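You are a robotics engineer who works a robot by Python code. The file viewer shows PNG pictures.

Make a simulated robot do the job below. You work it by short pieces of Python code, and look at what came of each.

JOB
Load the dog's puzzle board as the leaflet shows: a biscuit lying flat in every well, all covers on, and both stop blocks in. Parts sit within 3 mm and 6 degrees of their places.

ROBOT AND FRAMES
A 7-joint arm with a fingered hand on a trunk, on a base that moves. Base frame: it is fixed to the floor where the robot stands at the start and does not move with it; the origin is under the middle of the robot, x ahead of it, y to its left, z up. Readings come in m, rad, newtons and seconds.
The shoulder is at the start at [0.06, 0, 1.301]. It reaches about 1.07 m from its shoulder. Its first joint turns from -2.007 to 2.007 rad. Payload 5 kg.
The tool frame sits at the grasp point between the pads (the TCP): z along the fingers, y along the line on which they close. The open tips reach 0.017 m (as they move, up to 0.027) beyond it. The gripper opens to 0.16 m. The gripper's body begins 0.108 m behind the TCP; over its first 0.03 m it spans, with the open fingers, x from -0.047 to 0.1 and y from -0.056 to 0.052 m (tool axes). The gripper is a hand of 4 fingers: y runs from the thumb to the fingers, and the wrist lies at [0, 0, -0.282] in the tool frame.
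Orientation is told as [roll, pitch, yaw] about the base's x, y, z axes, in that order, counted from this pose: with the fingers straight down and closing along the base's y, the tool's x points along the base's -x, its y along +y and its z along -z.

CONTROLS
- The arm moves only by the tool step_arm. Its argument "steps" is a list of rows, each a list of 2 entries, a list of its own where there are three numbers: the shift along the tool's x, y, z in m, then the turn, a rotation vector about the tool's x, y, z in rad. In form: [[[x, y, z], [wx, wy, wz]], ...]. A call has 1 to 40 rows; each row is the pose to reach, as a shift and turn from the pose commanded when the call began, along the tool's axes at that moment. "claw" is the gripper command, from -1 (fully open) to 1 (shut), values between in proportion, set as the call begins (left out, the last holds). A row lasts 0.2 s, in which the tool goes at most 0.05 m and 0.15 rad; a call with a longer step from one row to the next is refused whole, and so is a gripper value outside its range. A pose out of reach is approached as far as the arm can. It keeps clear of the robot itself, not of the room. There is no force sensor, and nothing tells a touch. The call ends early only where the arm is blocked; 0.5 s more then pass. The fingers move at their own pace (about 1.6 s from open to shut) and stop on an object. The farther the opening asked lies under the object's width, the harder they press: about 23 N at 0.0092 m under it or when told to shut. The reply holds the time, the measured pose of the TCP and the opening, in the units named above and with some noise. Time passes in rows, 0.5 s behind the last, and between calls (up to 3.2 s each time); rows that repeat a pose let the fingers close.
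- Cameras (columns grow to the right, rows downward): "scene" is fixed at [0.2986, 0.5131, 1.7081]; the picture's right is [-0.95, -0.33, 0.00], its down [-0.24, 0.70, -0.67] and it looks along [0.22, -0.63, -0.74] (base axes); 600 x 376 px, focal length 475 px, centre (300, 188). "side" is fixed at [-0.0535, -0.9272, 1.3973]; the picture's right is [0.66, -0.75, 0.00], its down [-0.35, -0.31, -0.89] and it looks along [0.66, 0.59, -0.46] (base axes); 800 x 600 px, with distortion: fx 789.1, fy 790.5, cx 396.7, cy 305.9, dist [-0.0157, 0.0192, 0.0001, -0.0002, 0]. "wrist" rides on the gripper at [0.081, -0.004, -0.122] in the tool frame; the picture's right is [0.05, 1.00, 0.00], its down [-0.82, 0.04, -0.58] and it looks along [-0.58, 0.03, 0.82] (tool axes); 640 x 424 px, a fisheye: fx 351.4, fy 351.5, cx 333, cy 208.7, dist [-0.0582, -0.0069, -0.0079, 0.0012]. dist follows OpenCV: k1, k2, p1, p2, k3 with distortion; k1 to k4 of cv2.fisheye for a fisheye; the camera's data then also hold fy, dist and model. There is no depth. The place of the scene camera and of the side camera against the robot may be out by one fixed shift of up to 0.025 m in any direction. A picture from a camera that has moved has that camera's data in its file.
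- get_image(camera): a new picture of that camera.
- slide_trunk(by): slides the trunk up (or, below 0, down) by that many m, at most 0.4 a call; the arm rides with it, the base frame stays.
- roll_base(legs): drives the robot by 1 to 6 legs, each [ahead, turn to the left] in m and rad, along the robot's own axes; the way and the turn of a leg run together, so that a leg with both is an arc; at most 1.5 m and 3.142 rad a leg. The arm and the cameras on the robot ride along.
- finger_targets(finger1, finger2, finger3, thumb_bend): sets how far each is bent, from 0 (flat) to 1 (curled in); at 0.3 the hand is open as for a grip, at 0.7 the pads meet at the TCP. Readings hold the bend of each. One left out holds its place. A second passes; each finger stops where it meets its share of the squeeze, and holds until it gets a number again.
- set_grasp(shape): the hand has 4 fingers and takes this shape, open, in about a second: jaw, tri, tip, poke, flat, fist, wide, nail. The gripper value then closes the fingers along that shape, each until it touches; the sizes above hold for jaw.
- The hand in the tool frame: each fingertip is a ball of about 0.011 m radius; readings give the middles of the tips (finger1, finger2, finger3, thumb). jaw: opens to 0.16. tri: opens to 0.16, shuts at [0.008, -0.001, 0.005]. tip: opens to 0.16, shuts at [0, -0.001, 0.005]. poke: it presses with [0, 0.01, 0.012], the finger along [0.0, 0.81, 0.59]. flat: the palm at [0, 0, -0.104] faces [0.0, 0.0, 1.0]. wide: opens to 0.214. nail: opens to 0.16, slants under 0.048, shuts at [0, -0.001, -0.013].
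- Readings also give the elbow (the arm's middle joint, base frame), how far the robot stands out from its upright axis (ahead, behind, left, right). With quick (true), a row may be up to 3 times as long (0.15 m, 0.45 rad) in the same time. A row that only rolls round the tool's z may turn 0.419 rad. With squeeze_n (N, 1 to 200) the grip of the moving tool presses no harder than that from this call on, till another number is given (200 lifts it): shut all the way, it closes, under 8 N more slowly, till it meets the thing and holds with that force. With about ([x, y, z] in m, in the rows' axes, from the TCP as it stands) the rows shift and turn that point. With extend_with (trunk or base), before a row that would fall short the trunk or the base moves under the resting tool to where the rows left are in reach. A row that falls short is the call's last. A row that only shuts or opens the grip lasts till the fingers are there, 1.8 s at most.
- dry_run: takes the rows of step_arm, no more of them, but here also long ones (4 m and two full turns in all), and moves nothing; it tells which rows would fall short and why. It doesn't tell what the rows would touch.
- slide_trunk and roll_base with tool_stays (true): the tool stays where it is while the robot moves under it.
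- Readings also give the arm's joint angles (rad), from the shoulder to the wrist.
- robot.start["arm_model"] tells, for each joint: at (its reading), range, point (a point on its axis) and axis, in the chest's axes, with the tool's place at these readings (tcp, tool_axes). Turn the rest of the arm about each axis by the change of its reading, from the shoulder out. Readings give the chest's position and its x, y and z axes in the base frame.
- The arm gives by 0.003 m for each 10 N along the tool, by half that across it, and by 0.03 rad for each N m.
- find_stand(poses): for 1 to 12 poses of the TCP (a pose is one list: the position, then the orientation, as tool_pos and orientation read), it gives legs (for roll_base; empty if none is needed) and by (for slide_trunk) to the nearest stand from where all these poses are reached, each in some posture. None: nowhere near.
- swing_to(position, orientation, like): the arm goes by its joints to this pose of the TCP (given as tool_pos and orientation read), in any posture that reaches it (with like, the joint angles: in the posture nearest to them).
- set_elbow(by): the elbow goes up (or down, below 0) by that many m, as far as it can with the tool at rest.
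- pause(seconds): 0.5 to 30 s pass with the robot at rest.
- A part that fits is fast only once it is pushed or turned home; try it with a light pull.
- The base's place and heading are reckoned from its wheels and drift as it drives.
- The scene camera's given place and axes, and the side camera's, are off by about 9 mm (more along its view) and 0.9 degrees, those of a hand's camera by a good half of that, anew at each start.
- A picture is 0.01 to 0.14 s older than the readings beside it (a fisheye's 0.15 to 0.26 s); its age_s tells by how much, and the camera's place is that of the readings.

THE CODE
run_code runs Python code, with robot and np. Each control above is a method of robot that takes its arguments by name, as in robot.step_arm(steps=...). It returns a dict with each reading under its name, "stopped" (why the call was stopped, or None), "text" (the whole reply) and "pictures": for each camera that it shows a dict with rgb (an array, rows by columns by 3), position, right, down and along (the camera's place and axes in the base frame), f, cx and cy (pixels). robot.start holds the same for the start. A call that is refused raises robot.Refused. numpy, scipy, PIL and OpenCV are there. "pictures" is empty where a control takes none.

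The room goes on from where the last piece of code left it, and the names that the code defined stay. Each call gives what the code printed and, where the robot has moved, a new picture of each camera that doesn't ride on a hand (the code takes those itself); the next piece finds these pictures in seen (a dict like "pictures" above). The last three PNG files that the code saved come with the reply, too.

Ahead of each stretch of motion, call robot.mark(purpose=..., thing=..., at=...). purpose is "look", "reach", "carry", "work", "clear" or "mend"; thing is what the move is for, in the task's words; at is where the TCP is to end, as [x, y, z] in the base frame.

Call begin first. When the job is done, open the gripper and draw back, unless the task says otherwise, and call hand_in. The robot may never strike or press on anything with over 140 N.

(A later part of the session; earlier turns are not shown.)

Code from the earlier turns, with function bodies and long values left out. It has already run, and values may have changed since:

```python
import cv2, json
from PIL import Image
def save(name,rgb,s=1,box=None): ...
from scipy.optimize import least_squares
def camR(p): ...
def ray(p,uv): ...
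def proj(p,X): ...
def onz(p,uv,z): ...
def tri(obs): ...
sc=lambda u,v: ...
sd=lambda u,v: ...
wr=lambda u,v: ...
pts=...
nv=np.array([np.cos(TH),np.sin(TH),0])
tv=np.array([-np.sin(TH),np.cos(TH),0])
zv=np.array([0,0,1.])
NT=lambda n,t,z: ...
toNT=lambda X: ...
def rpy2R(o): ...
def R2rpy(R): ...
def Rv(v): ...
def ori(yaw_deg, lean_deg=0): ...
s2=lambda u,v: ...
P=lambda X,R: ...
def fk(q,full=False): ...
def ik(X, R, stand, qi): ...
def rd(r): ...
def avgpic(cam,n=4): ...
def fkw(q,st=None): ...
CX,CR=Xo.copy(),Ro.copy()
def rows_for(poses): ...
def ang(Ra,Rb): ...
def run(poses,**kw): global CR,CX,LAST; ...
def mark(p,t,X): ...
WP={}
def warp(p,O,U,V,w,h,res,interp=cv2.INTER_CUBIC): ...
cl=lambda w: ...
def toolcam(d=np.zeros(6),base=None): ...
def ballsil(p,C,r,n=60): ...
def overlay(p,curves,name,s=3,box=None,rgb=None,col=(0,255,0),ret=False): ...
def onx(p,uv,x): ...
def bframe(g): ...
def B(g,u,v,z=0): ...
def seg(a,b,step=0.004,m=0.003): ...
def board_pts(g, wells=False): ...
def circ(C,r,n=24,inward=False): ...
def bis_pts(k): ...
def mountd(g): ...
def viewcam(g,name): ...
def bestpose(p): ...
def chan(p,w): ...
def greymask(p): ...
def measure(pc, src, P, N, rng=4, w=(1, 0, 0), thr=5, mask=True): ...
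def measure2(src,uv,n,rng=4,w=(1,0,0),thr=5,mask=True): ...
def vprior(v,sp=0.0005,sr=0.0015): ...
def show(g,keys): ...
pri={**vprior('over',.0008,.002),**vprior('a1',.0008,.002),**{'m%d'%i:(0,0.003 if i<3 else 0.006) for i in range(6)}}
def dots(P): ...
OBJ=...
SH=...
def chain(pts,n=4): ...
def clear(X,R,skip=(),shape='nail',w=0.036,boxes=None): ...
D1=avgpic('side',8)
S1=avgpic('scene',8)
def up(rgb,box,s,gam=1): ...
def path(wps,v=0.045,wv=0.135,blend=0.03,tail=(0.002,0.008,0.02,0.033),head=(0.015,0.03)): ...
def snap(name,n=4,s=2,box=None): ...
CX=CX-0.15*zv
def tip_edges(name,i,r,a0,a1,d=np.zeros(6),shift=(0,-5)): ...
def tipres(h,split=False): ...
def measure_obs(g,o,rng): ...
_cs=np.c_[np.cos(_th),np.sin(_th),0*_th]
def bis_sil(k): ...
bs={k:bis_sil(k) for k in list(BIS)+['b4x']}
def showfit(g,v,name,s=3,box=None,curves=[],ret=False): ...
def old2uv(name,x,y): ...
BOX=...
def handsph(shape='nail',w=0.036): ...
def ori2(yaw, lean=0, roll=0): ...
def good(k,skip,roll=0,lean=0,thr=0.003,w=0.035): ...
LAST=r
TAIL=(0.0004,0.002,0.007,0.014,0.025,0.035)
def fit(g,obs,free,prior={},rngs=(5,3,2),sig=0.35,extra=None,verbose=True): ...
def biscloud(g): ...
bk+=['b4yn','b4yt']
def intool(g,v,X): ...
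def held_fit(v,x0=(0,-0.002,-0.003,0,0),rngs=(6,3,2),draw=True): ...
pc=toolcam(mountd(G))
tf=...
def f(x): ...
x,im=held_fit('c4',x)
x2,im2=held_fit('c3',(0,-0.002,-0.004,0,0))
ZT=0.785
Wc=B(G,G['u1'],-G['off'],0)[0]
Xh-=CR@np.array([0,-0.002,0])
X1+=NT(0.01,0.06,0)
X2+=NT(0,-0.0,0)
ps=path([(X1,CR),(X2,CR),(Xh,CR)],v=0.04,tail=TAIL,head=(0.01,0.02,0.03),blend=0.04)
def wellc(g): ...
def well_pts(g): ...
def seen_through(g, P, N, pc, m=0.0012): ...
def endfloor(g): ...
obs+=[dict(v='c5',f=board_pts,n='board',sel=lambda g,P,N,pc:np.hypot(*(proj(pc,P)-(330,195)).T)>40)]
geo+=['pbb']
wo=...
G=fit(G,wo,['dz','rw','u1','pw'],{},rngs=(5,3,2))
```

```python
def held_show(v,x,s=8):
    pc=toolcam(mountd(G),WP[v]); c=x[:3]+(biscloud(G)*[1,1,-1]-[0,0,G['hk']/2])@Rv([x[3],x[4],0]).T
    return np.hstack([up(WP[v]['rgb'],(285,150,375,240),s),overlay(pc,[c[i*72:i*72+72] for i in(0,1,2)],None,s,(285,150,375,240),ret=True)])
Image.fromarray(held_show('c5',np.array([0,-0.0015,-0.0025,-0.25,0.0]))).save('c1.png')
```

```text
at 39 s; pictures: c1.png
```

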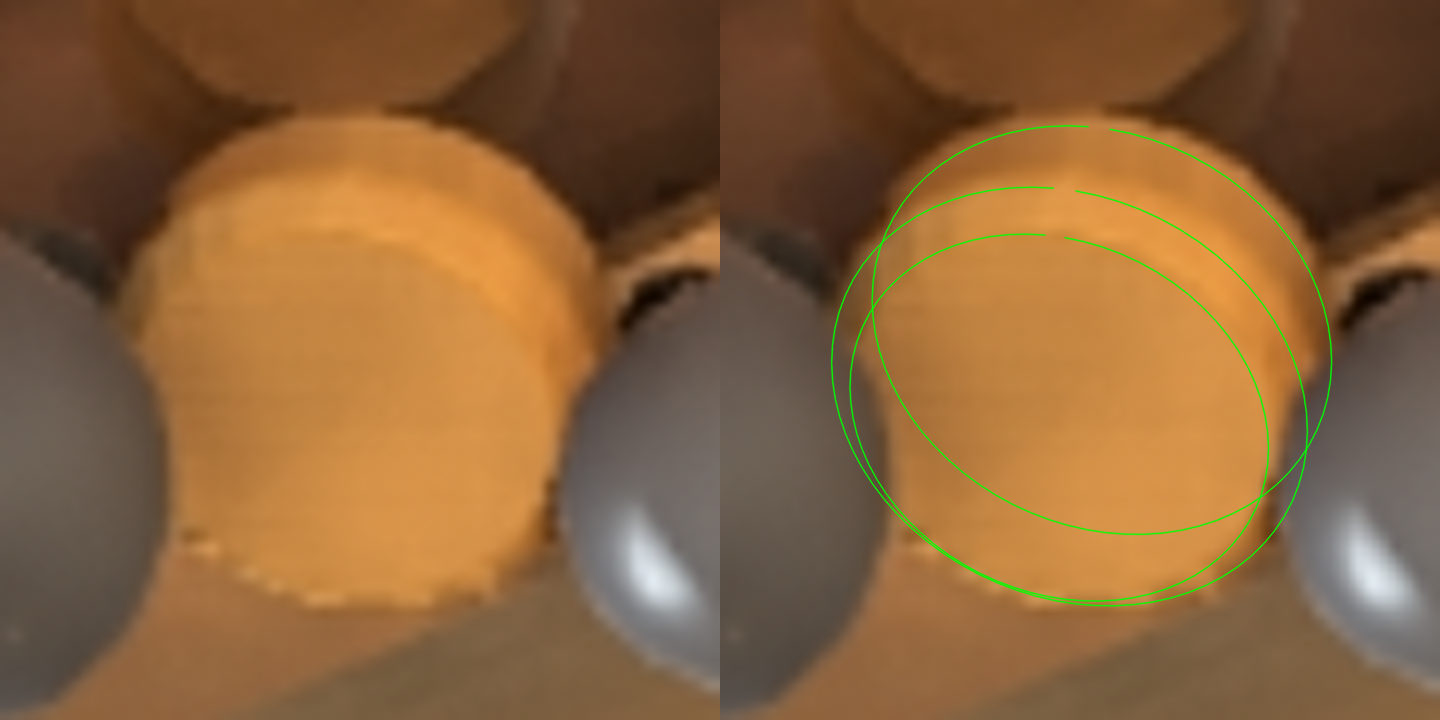

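```python
hb=np.array([0,-0.0015,-0.0025])
c=viewcam(G,'c5'); Wc=B(G,*wellc(G)[0],0)[0]
cur=c['Xt']+c['Rt']@hb; d=Wc-cur; d[2]=G['zb']+0.0025-c['Xt'][2]; print((d*1000).round(1))
mark('carry','biscuit',CX+d)
run(path([(CX+d,CR)],v=0.012,tail=(0.0004,0.002,0.006),head=(0.007,))); print(LAST['fingertips']); p=snap('c6',4,0)
def locate(v,rngs=(6,3,2),r0=45,sp=0.001,sr=0.003,verbose=True,sel=None):
    global G
    s=lambda g,P,N,pc:(np.hypot(*(proj(pc,P)-(330,195)).T)>r0)&(sel(g,P,N,pc) if sel else True)
    pr=vprior(v,sp,sr); G=fit(G,[dict(v=v,f=board_pts,n='board',sel=s)],list(pr),pr,rngs=rngs,verbose=verbose)
    if verbose: show(G,list(pr))
    return viewcam(G,v)
c=locate('c6'); print('biscuit off well',(toNT(c['Xt']+c['Rt']@hb-Wc)*1000).round(1))
showfit(G,'c6','c1.png',4,(130,30,530,280),dots(board_pts(G)[0])+dots(well_pts(G)[0]))
```

```text
[  0.1   3.7 -29.4]
t 40.5 at [0.6262 0.1552 0.8232] err mm [ 0.   0.  -0.1] mrad [ 2.  2. -2.] w 0.0168 q [-0.925, 0.684, -0.124, 1.944, 0.007, 0.607, 2.281] chest 1.1515
[[0.0302, 0.1006, 0.0019], [0.0007, 0.0188, -0.0105], [-0.0302, 0.0999, 0.0022], [0.0001, -0.0224, -0.0129]]
c6/board:174,0.14
c6_0=-0.5(0.1) c6_1=-0.4(0.1) c6_2=1.3(0.2) c6_3=0.5(1.4) c6_4=-1.1(1.5) c6_5=1.3(0.7)
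biscuit off well [-1.1 -0.6  6.1]
at 41 s; pictures: scene, side, c1.png
```

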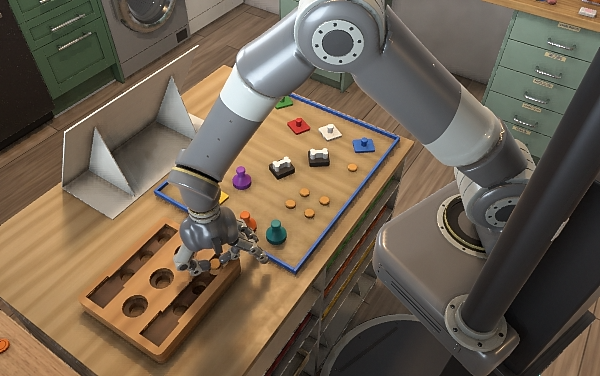

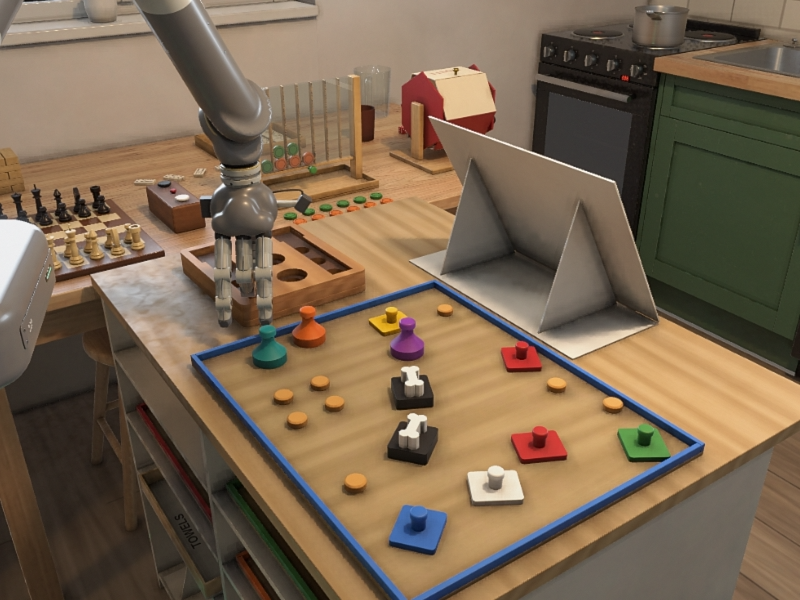

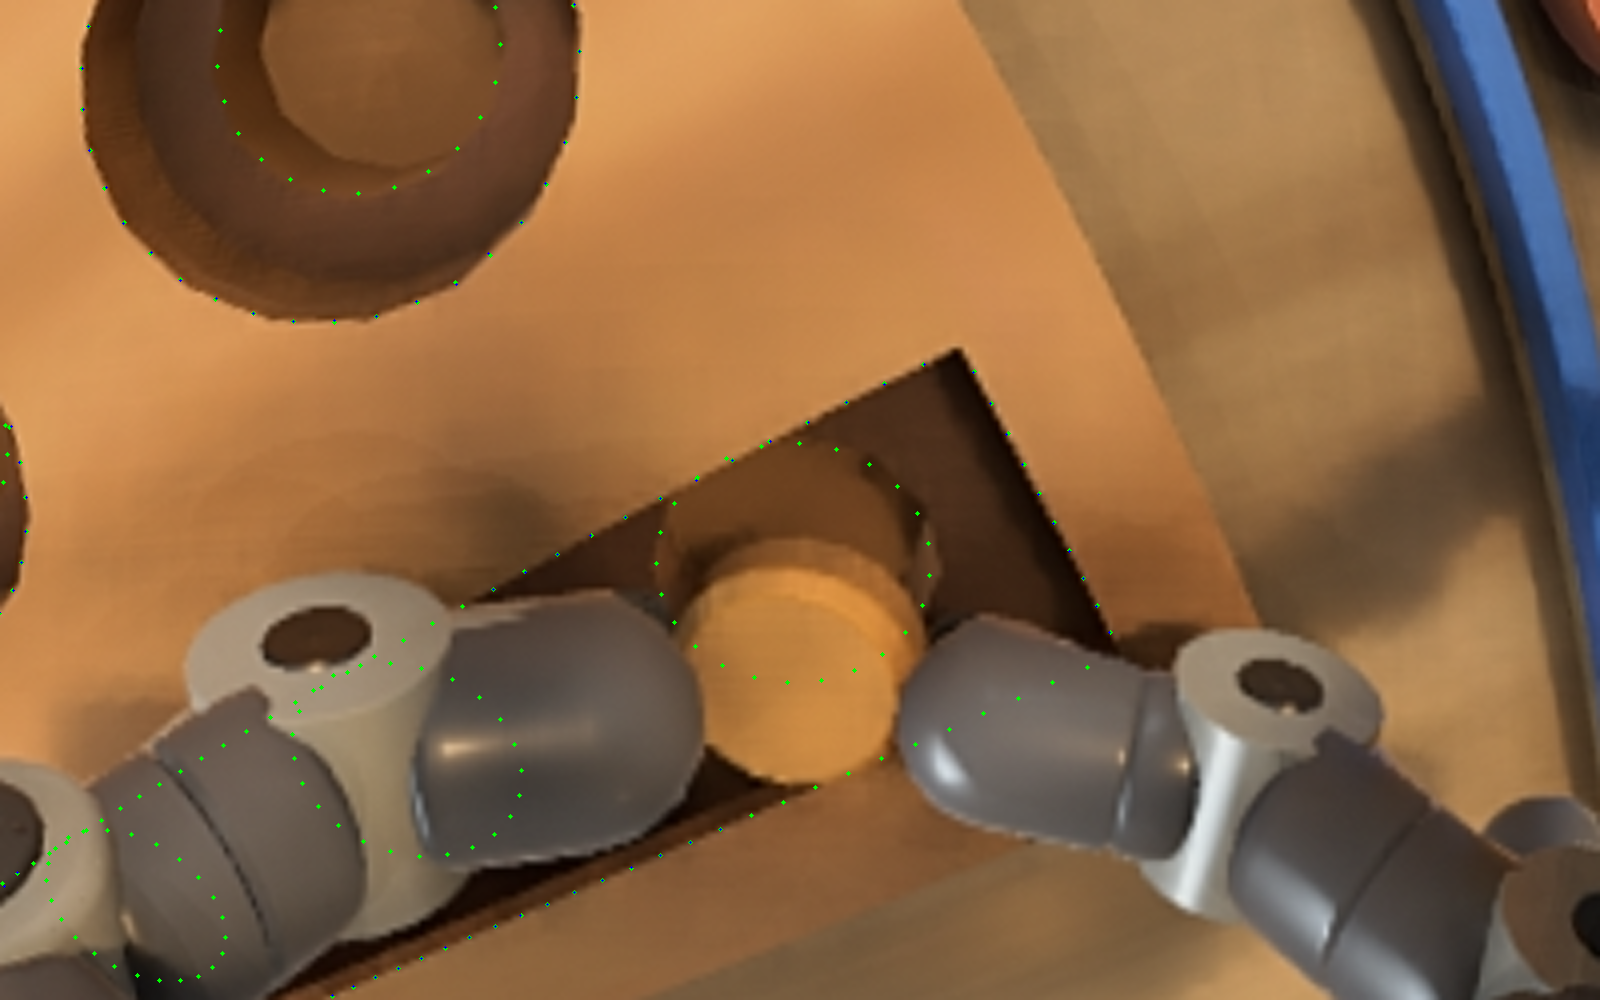

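```python
run([(CX+NT(0.0011,0.0006,-0.0028),CR)])
mark('clear','biscuit',CX+0.06*zv)
run([(CX,CR)],claw=cl(0.034)); print(LAST['fingertips']); p=snap('c7',4,0)
save('c1.png',p['rgb'],5,(200,80,470,260))
```

```text
t 41.0 at [0.6266 0.1555 0.8212] err mm [-0.6 -0.3  0.7] mrad [ 2.  2. -2.] w 0.0168 q [-0.925, 0.689, -0.124, 1.941, 0.009, 0.604, 2.281] chest 1.1515
t 42.5 at [0.6266 0.1555 0.8216] err mm [-0.6 -0.3  1.1] mrad [ 2.  1. -2.] w 0.0339 q [-0.925, 0.689, -0.124, 1.941, 0.009, 0.604, 2.281] chest 1.1515
[[0.0298, 0.1252, -0.0156], [-0.0004, 0.0272, -0.0111], [-0.0298, 0.1239, -0.0141], [0.0003, -0.0295, -0.0142]]
at 43 s; pictures: scene, side, c1.png
```

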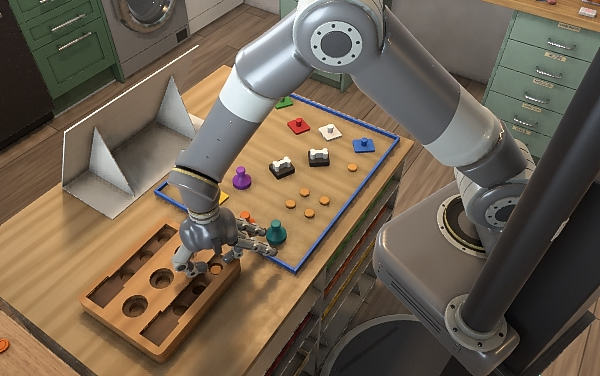

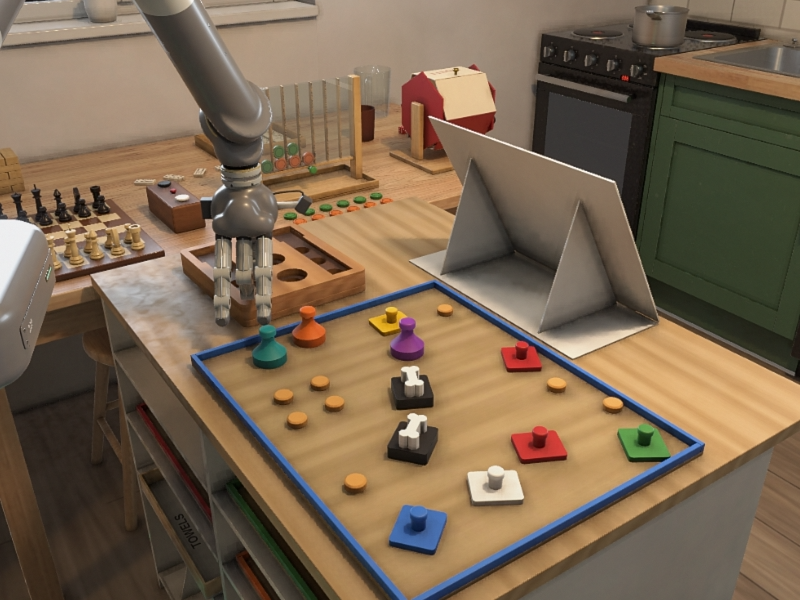

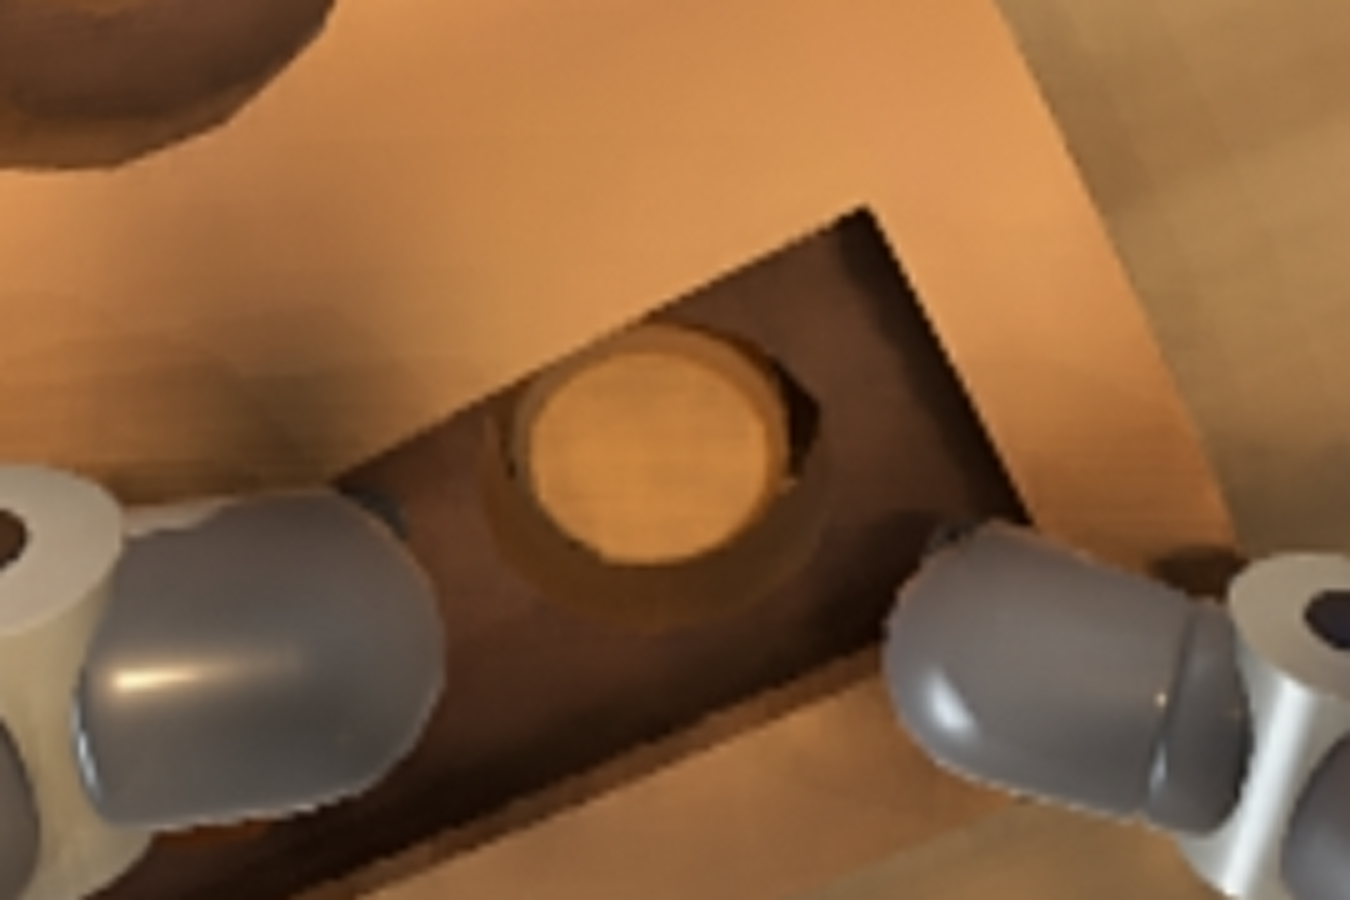

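```python
del OBJ['b8']
for k,kk in dict(b1='b1',b2='b2',b3='b3',b4='b4y',b5='b5',b6='b6',b7='b7',b9='b9').items(): OBJ[k]=(G[kk+'n'],G[kk+'t'],'b')
BOX[4]=(0.585,0.818,0.110,0.382,0.036)
def minclear(ps,skip=(),shape='nail',w=0.034): return min(clear(X,R,skip,shape,w) for X,R in ps)
def travel(Xe,Re,zc,v=0.045,up=None,blend=0.04,tail=TAIL,head=(0.012,0.025,0.036),via=[]):
    a=CX.copy(); a[2]=max(zc,CX[2]); b=Xe.copy(); b[2]=max(zc,Xe[2]); wps=[]
    if a[2]-CX[2]>1e-4: wps.append((a,CR))
    wps+=via
    if b[2]-Xe[2]>1e-4: wps.append((b,Re))
    return path(wps+[(Xe,Re)],v=v,tail=tail,head=head,blend=blend)
def see_biscuit(k,v):
    global G
    g=dict(G); g['qn'],g['qt']=OBJ[k][:2]
    g=fit(g,[dict(v=v,sil=bis_sil('q'),n=k)],['qn','qt','zk'],{'zk':(G['zk'],0.001)},rngs=(8,4,2)); c=viewcam(g,v)
    X=NT(g['qn'],g['qt'],g['zk']); d=X-c['Xt']; print(k,'seen at',toNT(X).round(4),'from map mm',((toNT(X)[:2]-OBJ[k][:2])*1000).round(1),'in tool',(c['Rt'].T@d*1000).round(1))
    showfit(g,v,'c1.png',3,(100,60,600,300),[bis_sil('q')(g)[:72]]); return d,c
def goto_biscuit(k,R,zc=0.872,h=0.022,**kw):
    Xh=NT(OBJ[k][0],OBJ[k][1],ZT+h)-R@np.array([0,-0.0012,0]); ps=travel(Xh,R,zc,**kw)
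    print(len(ps),'rows, clearance',minclear(ps[2:],[k]),'at grip',clear(Xh-(h-0.002)*zv,R,[k],'nail',0.034))
    mark('reach','biscuit',Xh-(h-0.002)*zv); run(ps); snap(k+'h',4,0); return see_biscuit(k,k+'h')
print(good('b9',[]))
d,c=goto_biscuit('b9',ori(142.5))
```

```text
141-141[141:6] 312-321[321:8] 339-345[342:6] 366-372[372:6]
19 rows, clearance (np.float64(0.020372049410421967), 'box1') at grip (np.float64(0.005097857194364088), 'blue')
t 46.5 at [ 0.5328 -0.3078  0.807 ] err mm [0.2 0.3 0. ] mrad [ 2.  3. -5.] w 0.0338 q [0.136, 0.623, -0.101, 2.162, 0.058, 0.424, 1.141] chest 1.1517
b9h/b9:35,0.46
b9 seen at [ 0.5337 -0.3069  0.7958] from map mm [ 0.7 -0. ] in tool [ 0.8 -1.1 11.4]
at 47 s; pictures: scene, side, c1.png
```

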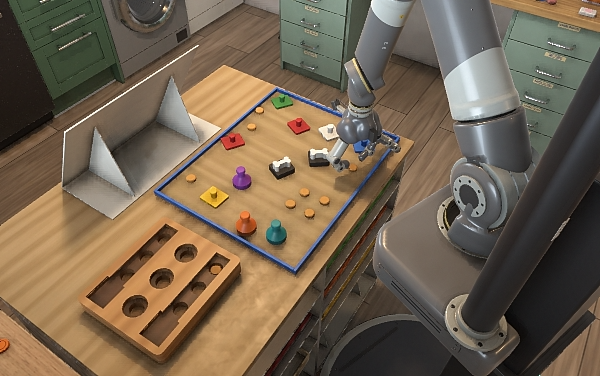

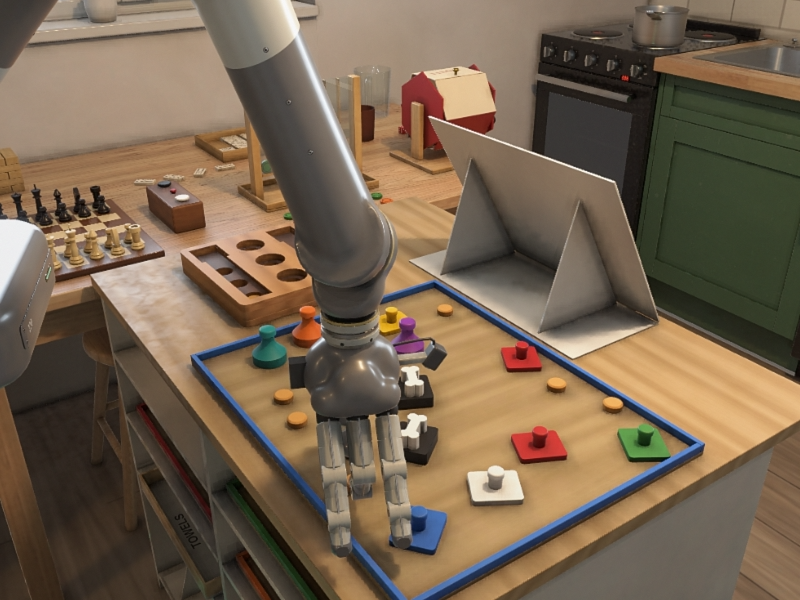

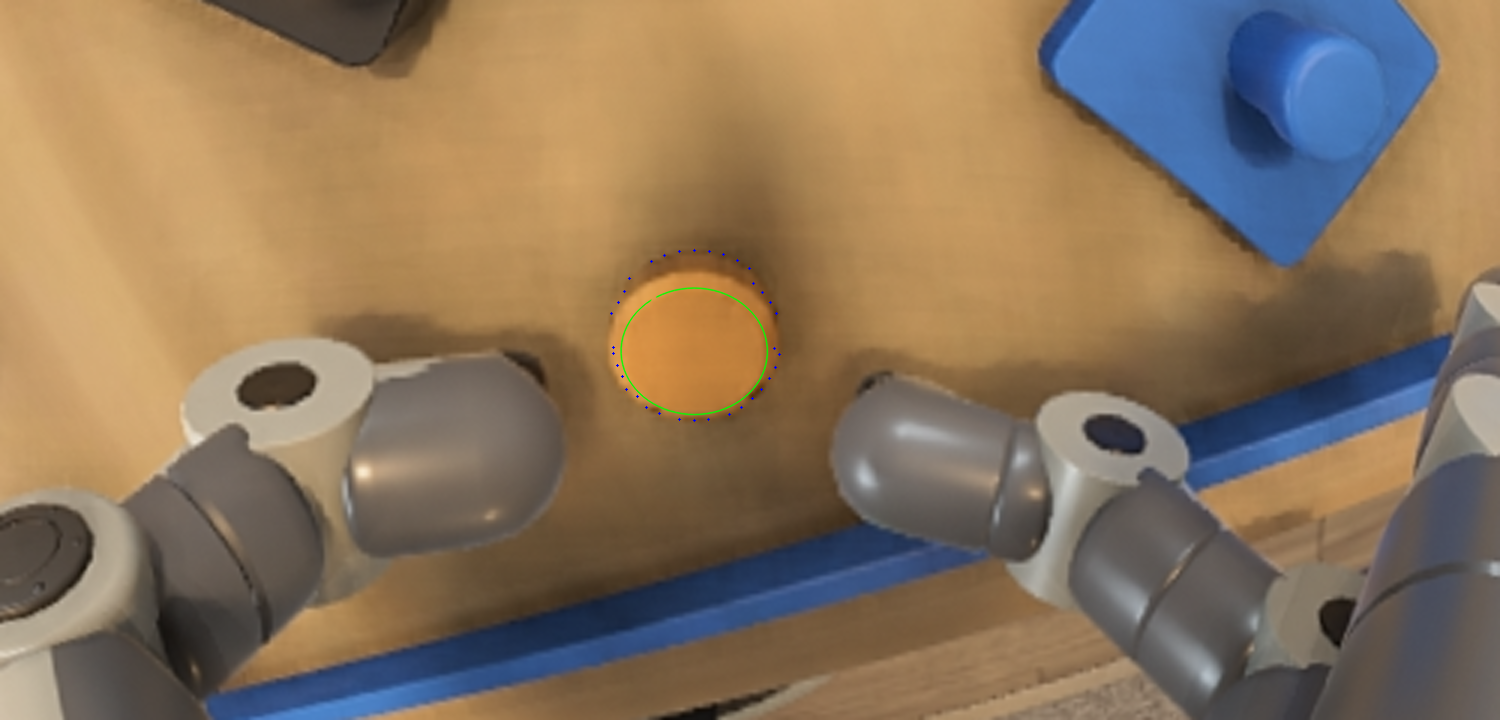

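```python
def down_biscuit(d,c,z=0.7842):
    dd=d-c['Rt']@np.array([0,-0.0012,0]); dd[2]=0; Xg=CX+dd; Xg[2]=z
    run(path([(Xg,CR)],v=0.011,tail=(0.002,0.006),head=(0.007,))); print(LAST['fingertips'])
down_biscuit(d,c); snap('d1',3,0)
run([(CX,CR)]*2,claw=1,squeeze_n=5); print(LAST['fingertips']); snap('d2',3,0)
Image.fromarray(np.vstack([up(WP[k]['rgb'],(200,140,470,260),5) for k in('d1','d2')])).save('c1.png')
```

```text
t 47.6 at [ 0.5332 -0.3088  0.7851] err mm [-0.  -0.3  0.9] mrad [ 1.  2. -5.] w 0.0344 q [0.148, 0.681, -0.089, 2.147, 0.08, 0.374, 1.143] chest 1.1517
[[0.0298, 0.1252, -0.0156], [0.0003, 0.0279, -0.012], [-0.0297, 0.1252, -0.0144], [0.0003, -0.0295, -0.0142]]
t 49.1 at [ 0.5334 -0.3097  0.7864] err mm [ 0.1 -1.2  2.2] mrad [-7.  5. -5.] w 0.0205 q [0.138, 0.677, -0.098, 2.15, 0.079, 0.368, 1.152] chest 1.1517
[[0.0302, 0.1181, -0.0074], [0.0006, 0.0198, -0.0125], [-0.03, 0.1109, -0.0027], [0.0002, -0.0252, -0.0132]]
at 49 s; pictures: scene, side, c1.png
```

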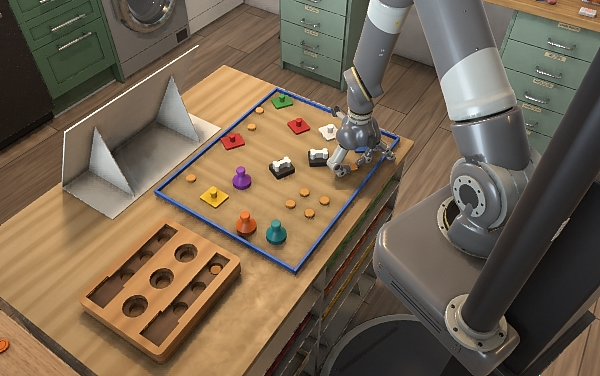

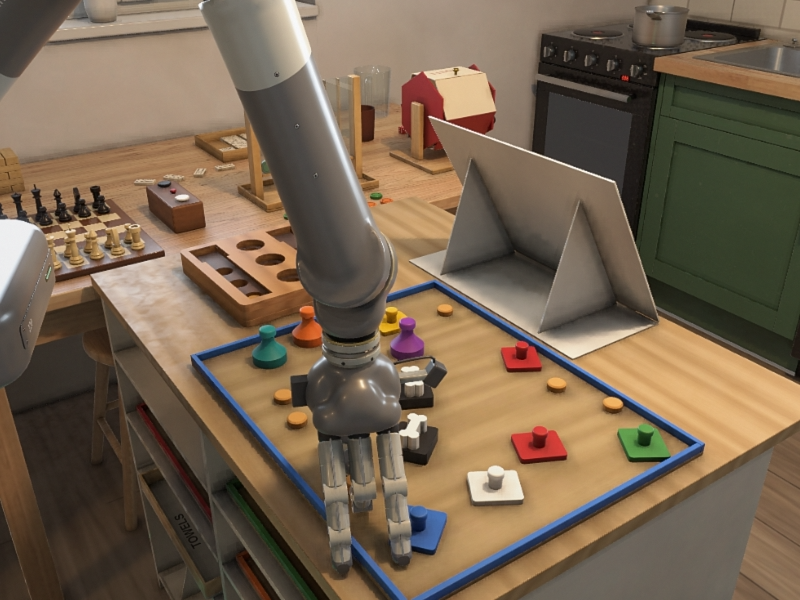

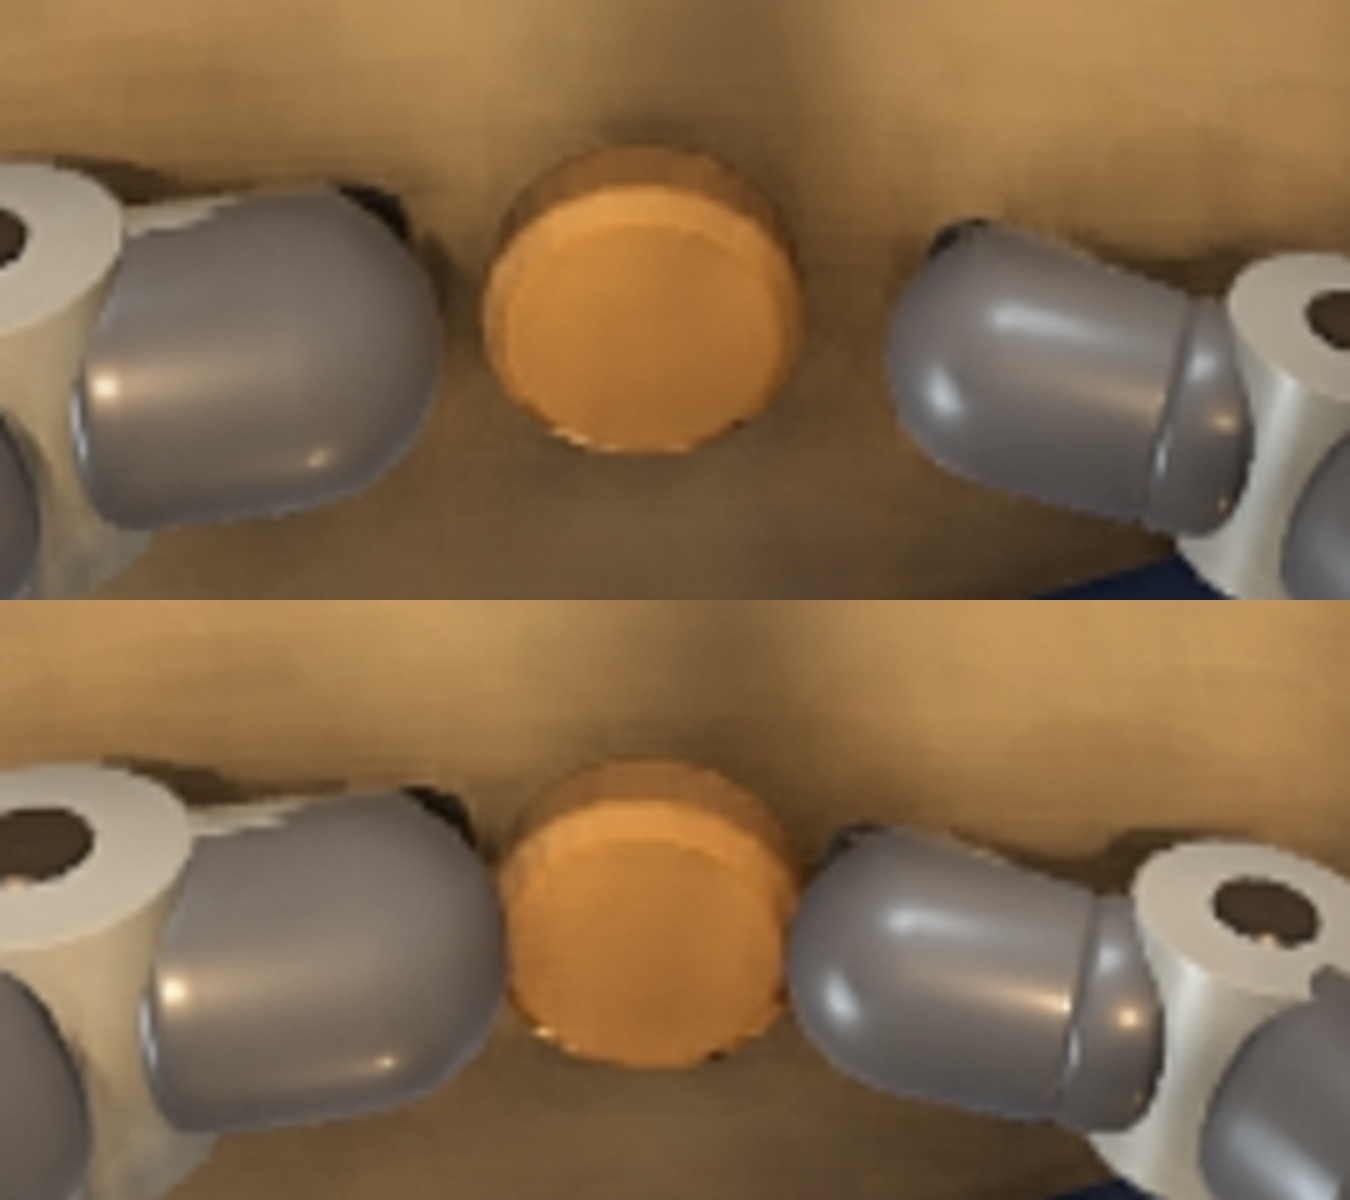

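```python
def lift_biscuit(k,wi):
    mark('carry','biscuit',B(G,*wellc(G)[wi],0.002)[0])
    run([(CX+dz*zv,CR) for dz in(0.005,0.013,0.021,0.029)]); print(LAST['fingertips'])
    return LAST['gripper_width']>0.012
def carry_biscuit(k,wi,R,h=0.028,zc=0.880,**kw):
    Xh=B(G,*wellc(G)[wi],h)[0]-R@hb*[1,1,0]; ps=travel(Xh,R,zc,v=0.042,**kw); print(len(ps),'rows',minclear(ps,[k],'nail',0.02))
    run(ps); print(LAST['fingertips']); snap(k+'w',4,0); OBJ.pop(k,None)
if lift_biscuit('b9',1):
    carry_biscuit('b9',1,ori(114)); c=locate('b9w')
    Image.fromarray(held_show('b9w',np.array([0,-0.0015,-0.0025,-0.25,0.0]))).save('c1.png')
    showfit(G,'b9w','c2.png',2.5,None,dots(board_pts(G)[0])+dots(well_pts(G)[0]))
```

```text
t 50.3 at [ 0.5343 -0.3088  0.8135] err mm [ 1.  -0.4  0.3] mrad [-1.  1.  3.] w 0.0205 q [0.131, 0.609, -0.106, 2.162, 0.056, 0.438, 1.129] chest 1.1517
[[0.03, 0.1086, -0.0017], [0.0006, 0.0198, -0.0125], [-0.0299, 0.1009, 0.0015], [0.0002, -0.0252, -0.0132]]
21 rows (np.float64(0.02942580044744474), 'box4')
t 54.9 at [0.6249 0.2147 0.849 ] err mm [-0.2  0.9  0.1] mrad [-1.  1. -2.] w 0.0003 q [-1.094, 0.686, -0.209, 1.85, 0.035, 0.728, 2.676] chest 1.1514
[[0.0304, 0.1011, 0.0021], [0.0007, 0.0061, -0.0123], [-0.0299, 0.1009, 0.0015], [-0.0004, -0.0129, -0.0139]]
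b9w/board:238,0.20
b9w_0=0.4(0.1) b9w_1=0.4(0.1) b9w_2=-0.2(0.1) b9w_3=-2.8(1.2) b9w_4=-0.4(1.2) b9w_5=0.0(0.6)
at 55 s; pictures: scene, side, c1.png, c2.png
```

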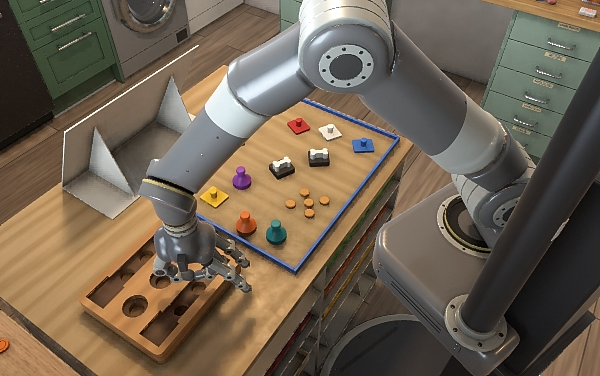

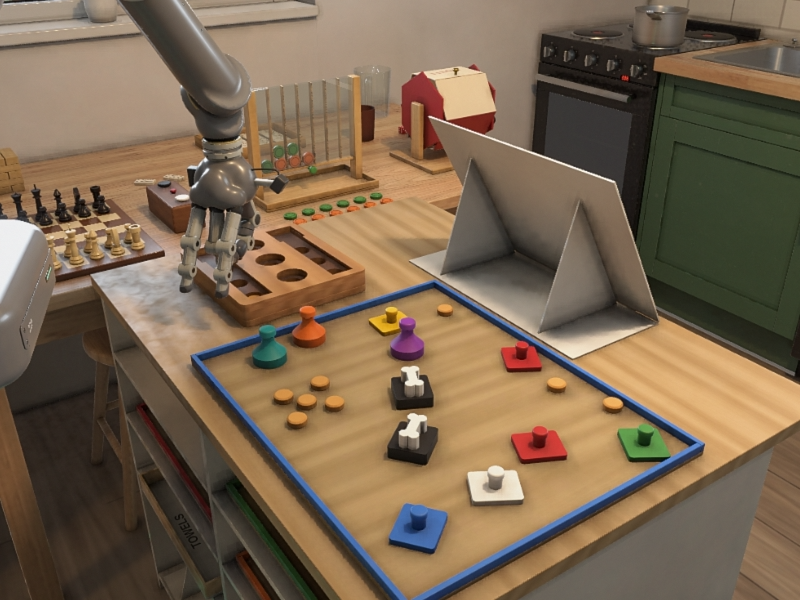

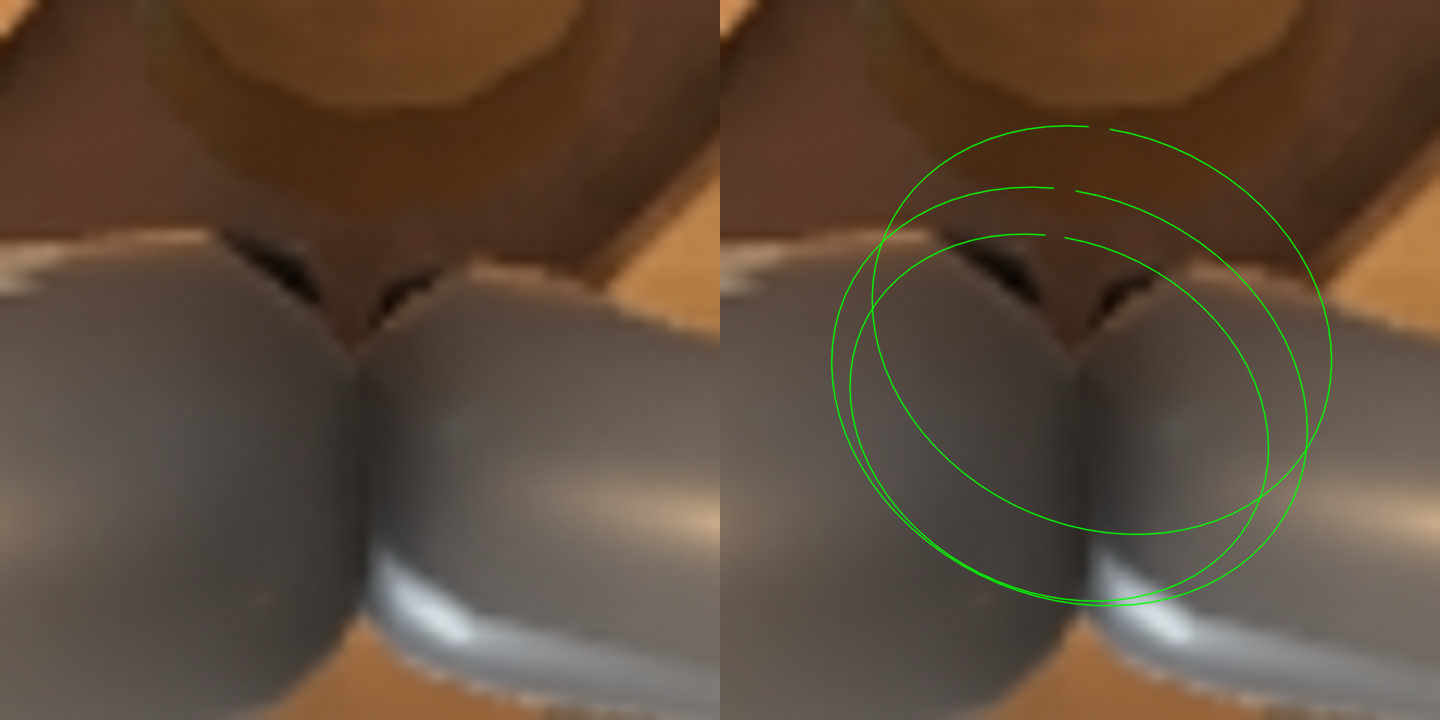

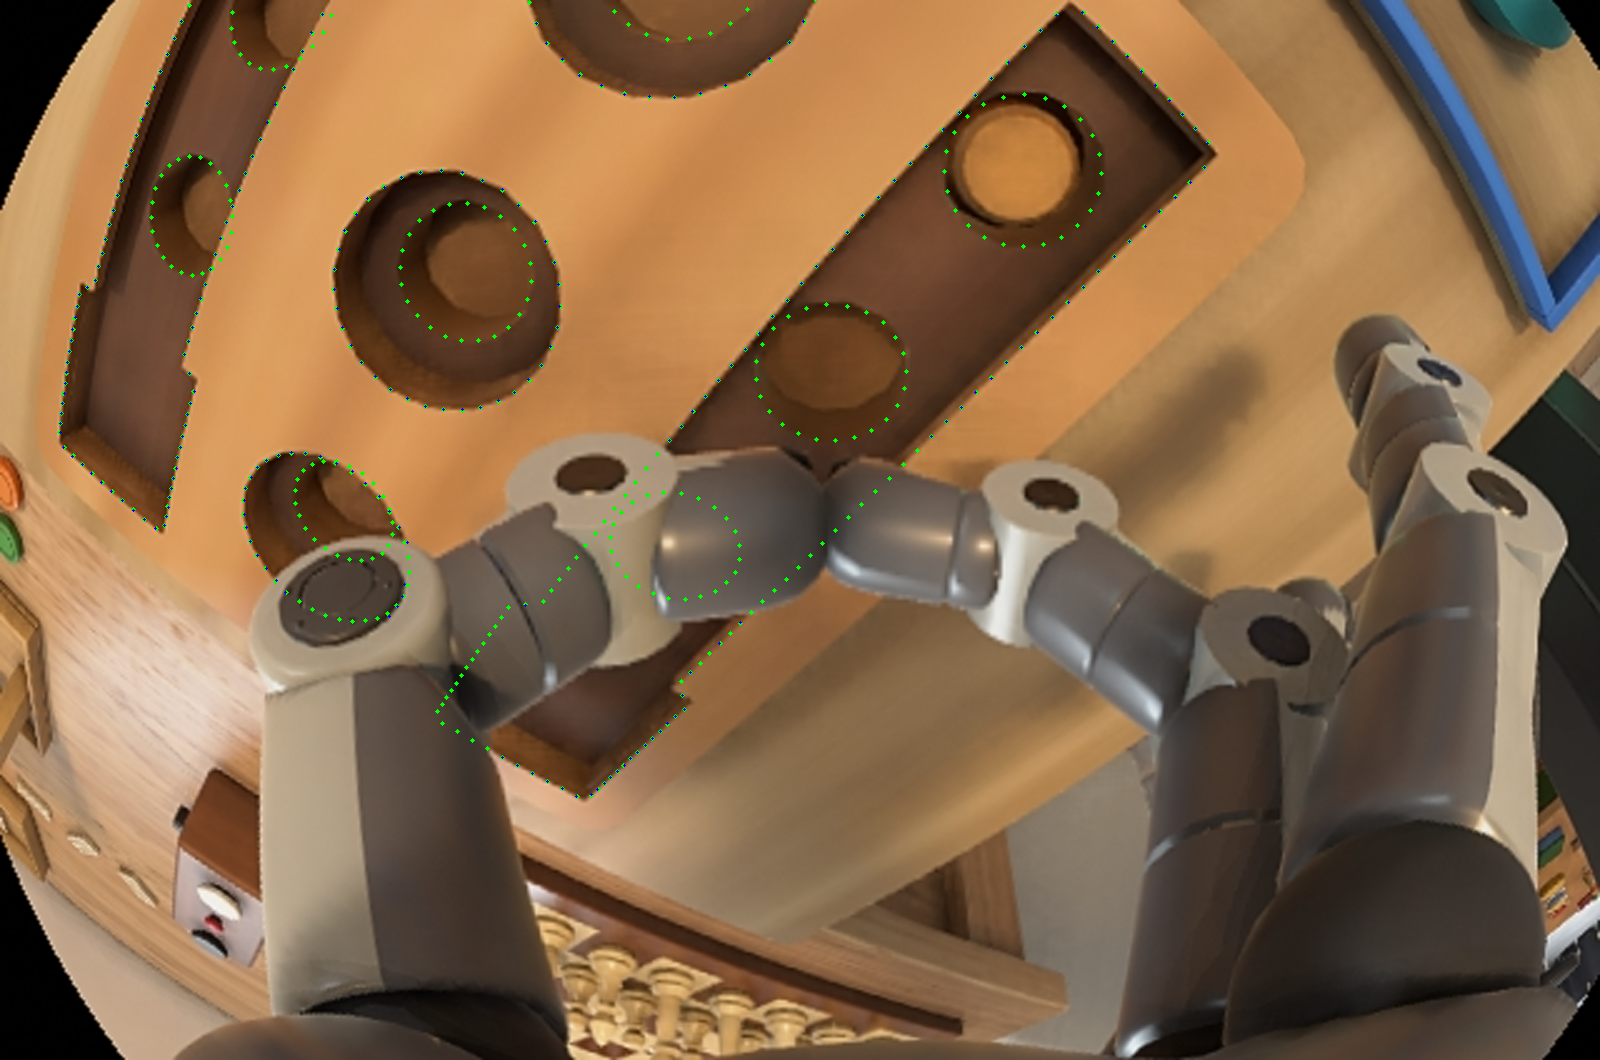

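```python
for nm,p in(('S1',S1),('D1',D1)): WP[nm]=dict(p,fixed=True)
def init_fixed(nm,uvs,Xs):
    def f(d):
        g={nm+'_%d'%i:d[i] for i in range(6)}; return np.r_[(proj(viewcam(g,nm),Xs)-uvs).ravel(),d[:3]/0.03,d[3:]/0.03]
    s=least_squares(f,np.zeros(6),x_scale=1e-2); G.update({nm+'_%d'%i:s.x[i] for i in range(6)}); print(s.x.round(4),np.abs(s.fun[:-6]).max().round(2))
ks=['b1','b2','b3','b4','b5','b6','b7','b8','b9']; Xs=np.array([NT(G[k+'n'],G[k+'t'],G['zk']) for k in ks]+[B(G,i*G['ps'],0)[0] for i in(-1,0,1)])
init_fixed('S1',np.array([sc(*pts[k][0]) for k in ks+['h1','h2','h3']]),Xs); init_fixed('D1',np.array([sd(*pts[k][1]) for k in ks+['h1','h2','h3']]),Xs)
for nm in('S1','D1'):
    pr={nm+'_%d'%i:(G[nm+'_%d'%i],0.01) for i in range(6)}
    G=fit(G,[dict(v=nm,f=board_pts,n='board',mask=False,pb='x')]+[dict(v=nm,sil=bs[k],n=k,mask=False,pb='pb'+nm,k=20) for k in ks if not(nm=='S1' and k in('b2','b3'))],list(pr)+['pb'+nm],pr,rngs=(2.5,1.5)); show(G,list(pr)+['pb'+nm])
def fixed(nm,cam,n=4):
    WP[nm]=dict(avgpic(cam,n),fixed=True); ref='S1' if cam=='scene' else 'D1'
    for i in range(6): G[nm+'_%d'%i]=G[ref+'_%d'%i]
    return viewcam(G,nm)
def survey(name='c1.png'):
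    cd=fixed('Dn','side'); cs=fixed('Sn','scene'); ims=[]
    for c in(cd,cs):
        im=warp(c,NT(0.93,0.07,ZT+0.008),-tv,-nv,0.57,0.46,0.0007)
        for k,(n,t,ty) in OBJ.items(): cv2.circle(im,(int((0.07-t)/0.0007),int((0.93-n)/0.0007)),2,(0,255,0),-1)
        ims.append(im)
    Image.fromarray(np.hstack(ims)).save(name)
def fixed_biscuit(k):
    g=dict(G); g['qn'],g['qt']=OBJ[k][:2]
    g=fit(g,[dict(v='Dn',sil=bis_sil('q'),n=k,mask=False,pb='pbD1',k=20),dict(v='Sn',sil=bis_sil('q'),n=k,mask=False,pb='pbS1',k=20)],['qn','qt'],{},rngs=(4,2,1.5),verbose=False)
    print(k,round(g['qn'],4),round(g['qt'],4),'moved',np.round(1000*(np.array([g['qn'],g['qt']])-OBJ[k][:2]),1)); return g['qn'],g['qt'],'b'
OBJ['b9']=(0.568,-0.135,'b'); survey()
for k in('b4','b5','b6','b7','b9'): o=fixed_biscuit(k)
OBJ['b9']=o
```

```text
[-0.0044 -0.0117 -0.0036 -0.0236  0.0105 -0.004 ] 0.44
[ 0.0038  0.0008 -0.0011 -0.0042  0.0061 -0.0009] 0.75
S1/board:368,0.22 S1/b1:20,0.38 S1/b4:20,0.19 S1/b5:20,0.13 S1/b6:20,0.21 S1/b7:20,0.34 S1/b8:20,0.18 S1/b9:20,0.22
S1_0=-6.3(1.7) S1_1=-18.6(2.3) S1_2=-4.4(2.5) S1_3=-17.5(2.4) S1_4=8.1(1.8) S1_5=-3.3(1.3) pbS1=0.3(0.1)
D1/board:368,0.21 D1/b1:19,0.65 D1/b2:14,0.36 D1/b3:11,0.56 D1/b4:20,0.33 D1/b5:20,0.24 D1/b6:16,0.37 D1/b7:19,0.37 D1/b8:20,0.21 D1/b9:14,0.41
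D1_0=4.6(0.8) D1_1=-2.5(0.7) D1_2=-5.5(1.1) D1_3=-0.3(0.6) D1_4=6.4(1.0) D1_5=-0.0(0.5) pbD1=0.2(0.1)
b4 0.6017 -0.104 moved [ 0.2 -0. ]
b5 0.5933 -0.1572 moved [-0.1 -0.1]
b6 0.5454 -0.1043 moved [-0.2  0.2]
b7 0.5355 -0.1615 moved [-0.1 -0.2]
b9 0.5654 -0.1327 moved [-2.6  2.3]
at 55 s; pictures: c1.png
```

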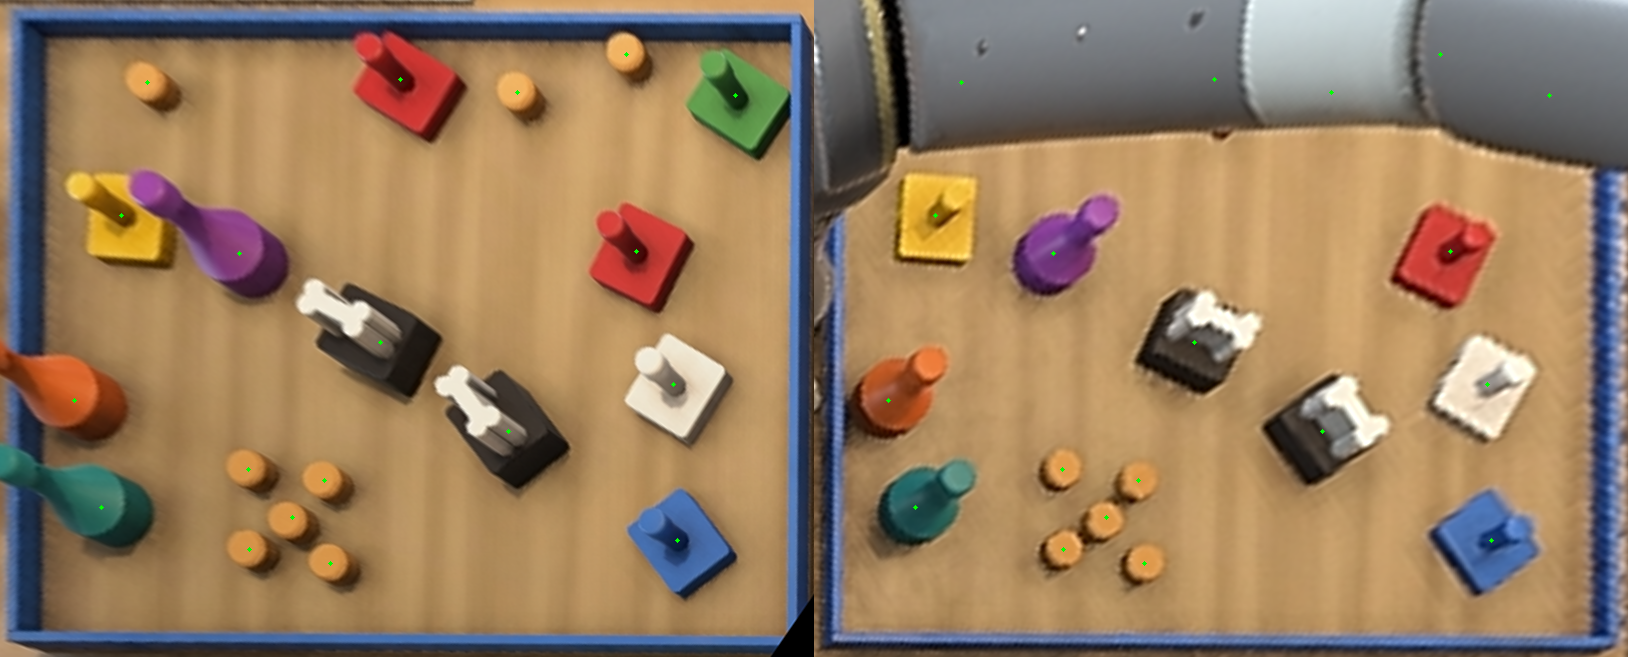

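```python
ZT=0.7857; ZG=0.7905; SH['b']=[(0.0125,0.0085),(0.011,0.0102)]
def good(k,skip,roll=0,lean=0,thr=0.003,w=0.033):
    ys=np.arange(66,400,3); c=np.array([clear(NT(OBJ[k][0],OBJ[k][1],ZG),ori2(y,lean,roll),[k]+list(skip),'nail',w)[0] for y in ys])
    out=[];i=0
    while i<len(ys):
        if c[i]>thr:
            j=i
            while j+1<len(ys) and c[j+1]>thr: j+=1
            m=i+np.argmax(c[i:j+1]); out.append(f'{ys[i]}-{ys[j]}[{ys[m]}:{c[m]*1000:.0f}]'); i=j
        i+=1
    return ' '.join(out)
for k in OBJ:
    if OBJ[k][2]=='b': print(k,good(k,[]))
for order in(['b6','b7','b9','b4','b5'],['b5','b4','b9','b6','b7'],['b6','b5','b9','b7','b4']):
    print(order)
    for i,k in enumerate(order): print('  ',k,good(k,order[:i]))
```

```text
b1 141-162[147:9] 183-189[183:6] 312-363[345:15]
b2 321-327[321:4] 348-381[372:9]
b3 
b4 
b5 282-318[300:13] 354-354[354:3]
b6 99-111[108:7] 132-141[135:6]
b7 366-375[372:10] 393-396[396:3]
b9 75-84[81:5] 153-156[156:4]
['b6', 'b7', 'b9', 'b4', 'b5']
   b6 99-111[108:7] 132-141[135:6]
   b7 165-168[168:9] 333-339[339:5] 366-375[372:10] 393-396[396:3]
   b9 75-84[81:5] 150-159[156:9] 267-267[267:4]
   b4 129-138[132:7] 258-258[258:4] 285-291[288:9]
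   b5 135-144[138:10] 273-327[306:23] 351-354[354:7] 378-378[378:4]
['b5', 'b4', 'b9', 'b6', 'b7']
   b5 282-318[300:13] 354-354[354:3]
   b4 141-171[156:9]
   b9 66-87[75:8] 153-156[156:4]
   b6 90-111[108:7] 132-141[135:6] 168-198[192:14] 222-222[222:3] 372-378[375:9] 399-399[399:4]
   b7 117-117[117:4] 138-144[141:12] 165-168[168:9] 306-312[309:5] 324-339[333:14] 366-375[372:10] 393-396[396:3]
['b6', 'b5', 'b9', 'b7', 'b4']
   b6 99-111[108:7] 132-141[135:6]
   b5 282-318[300:13] 354-354[354:3]
   b9 66-84[66:12] 153-159[159:5] 384-387[387:7]
   b7 117-117[117:4] 138-144[141:12] 165-168[168:9] 306-312[309:5] 324-339[333:14] 366-375[372:10] 393-396[396:3]
   b4 129-171[141:23] 258-258[258:4] 285-291[288:9]
at 55 s; pictures: none, as the robot has not moved
```

```python
def goto_biscuit(k,R,zc=0.872,h=0.019,w=0.034,purpose='reach',**kw):
    Xh=NT(OBJ[k][0],OBJ[k][1],ZG+h)-R@np.array([0,-0.0012,0]); ps=travel(Xh,R,zc,**kw)
    print(len(ps),'rows, clearance',minclear(ps[2:],[k]),'at grip',clear(Xh-h*zv,R,[k],'nail',0.034))
    mark(purpose,'biscuit',Xh-h*zv); run(ps,claw=cl(w)); snap(k+'h',4,0); return see_biscuit(k,k+'h')
d,c=goto_biscuit('b6',ori(107),purpose='mend')
```

```text
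15 rows, clearance (np.float64(0.02195943402268705), 'box1') at grip (np.float64(0.00594051499183032), 'box1')
t 58.2 at [ 0.545  -0.1041  0.8079] err mm [ 0.4  1.1 -1.6] mrad [ 2. -2. -4.] w 0.0335 q [-0.422, 0.555, -0.168, 2.34, 0.262, 0.309, 2.112] chest 1.1519
b6h/b6:35,0.37
b6 seen at [ 0.5461 -0.1046  0.7953] from map mm [ 0.5 -0.1] in tool [ 0.8 -1.  13.5]
at 58 s; pictures: scene, side, c1.png
```

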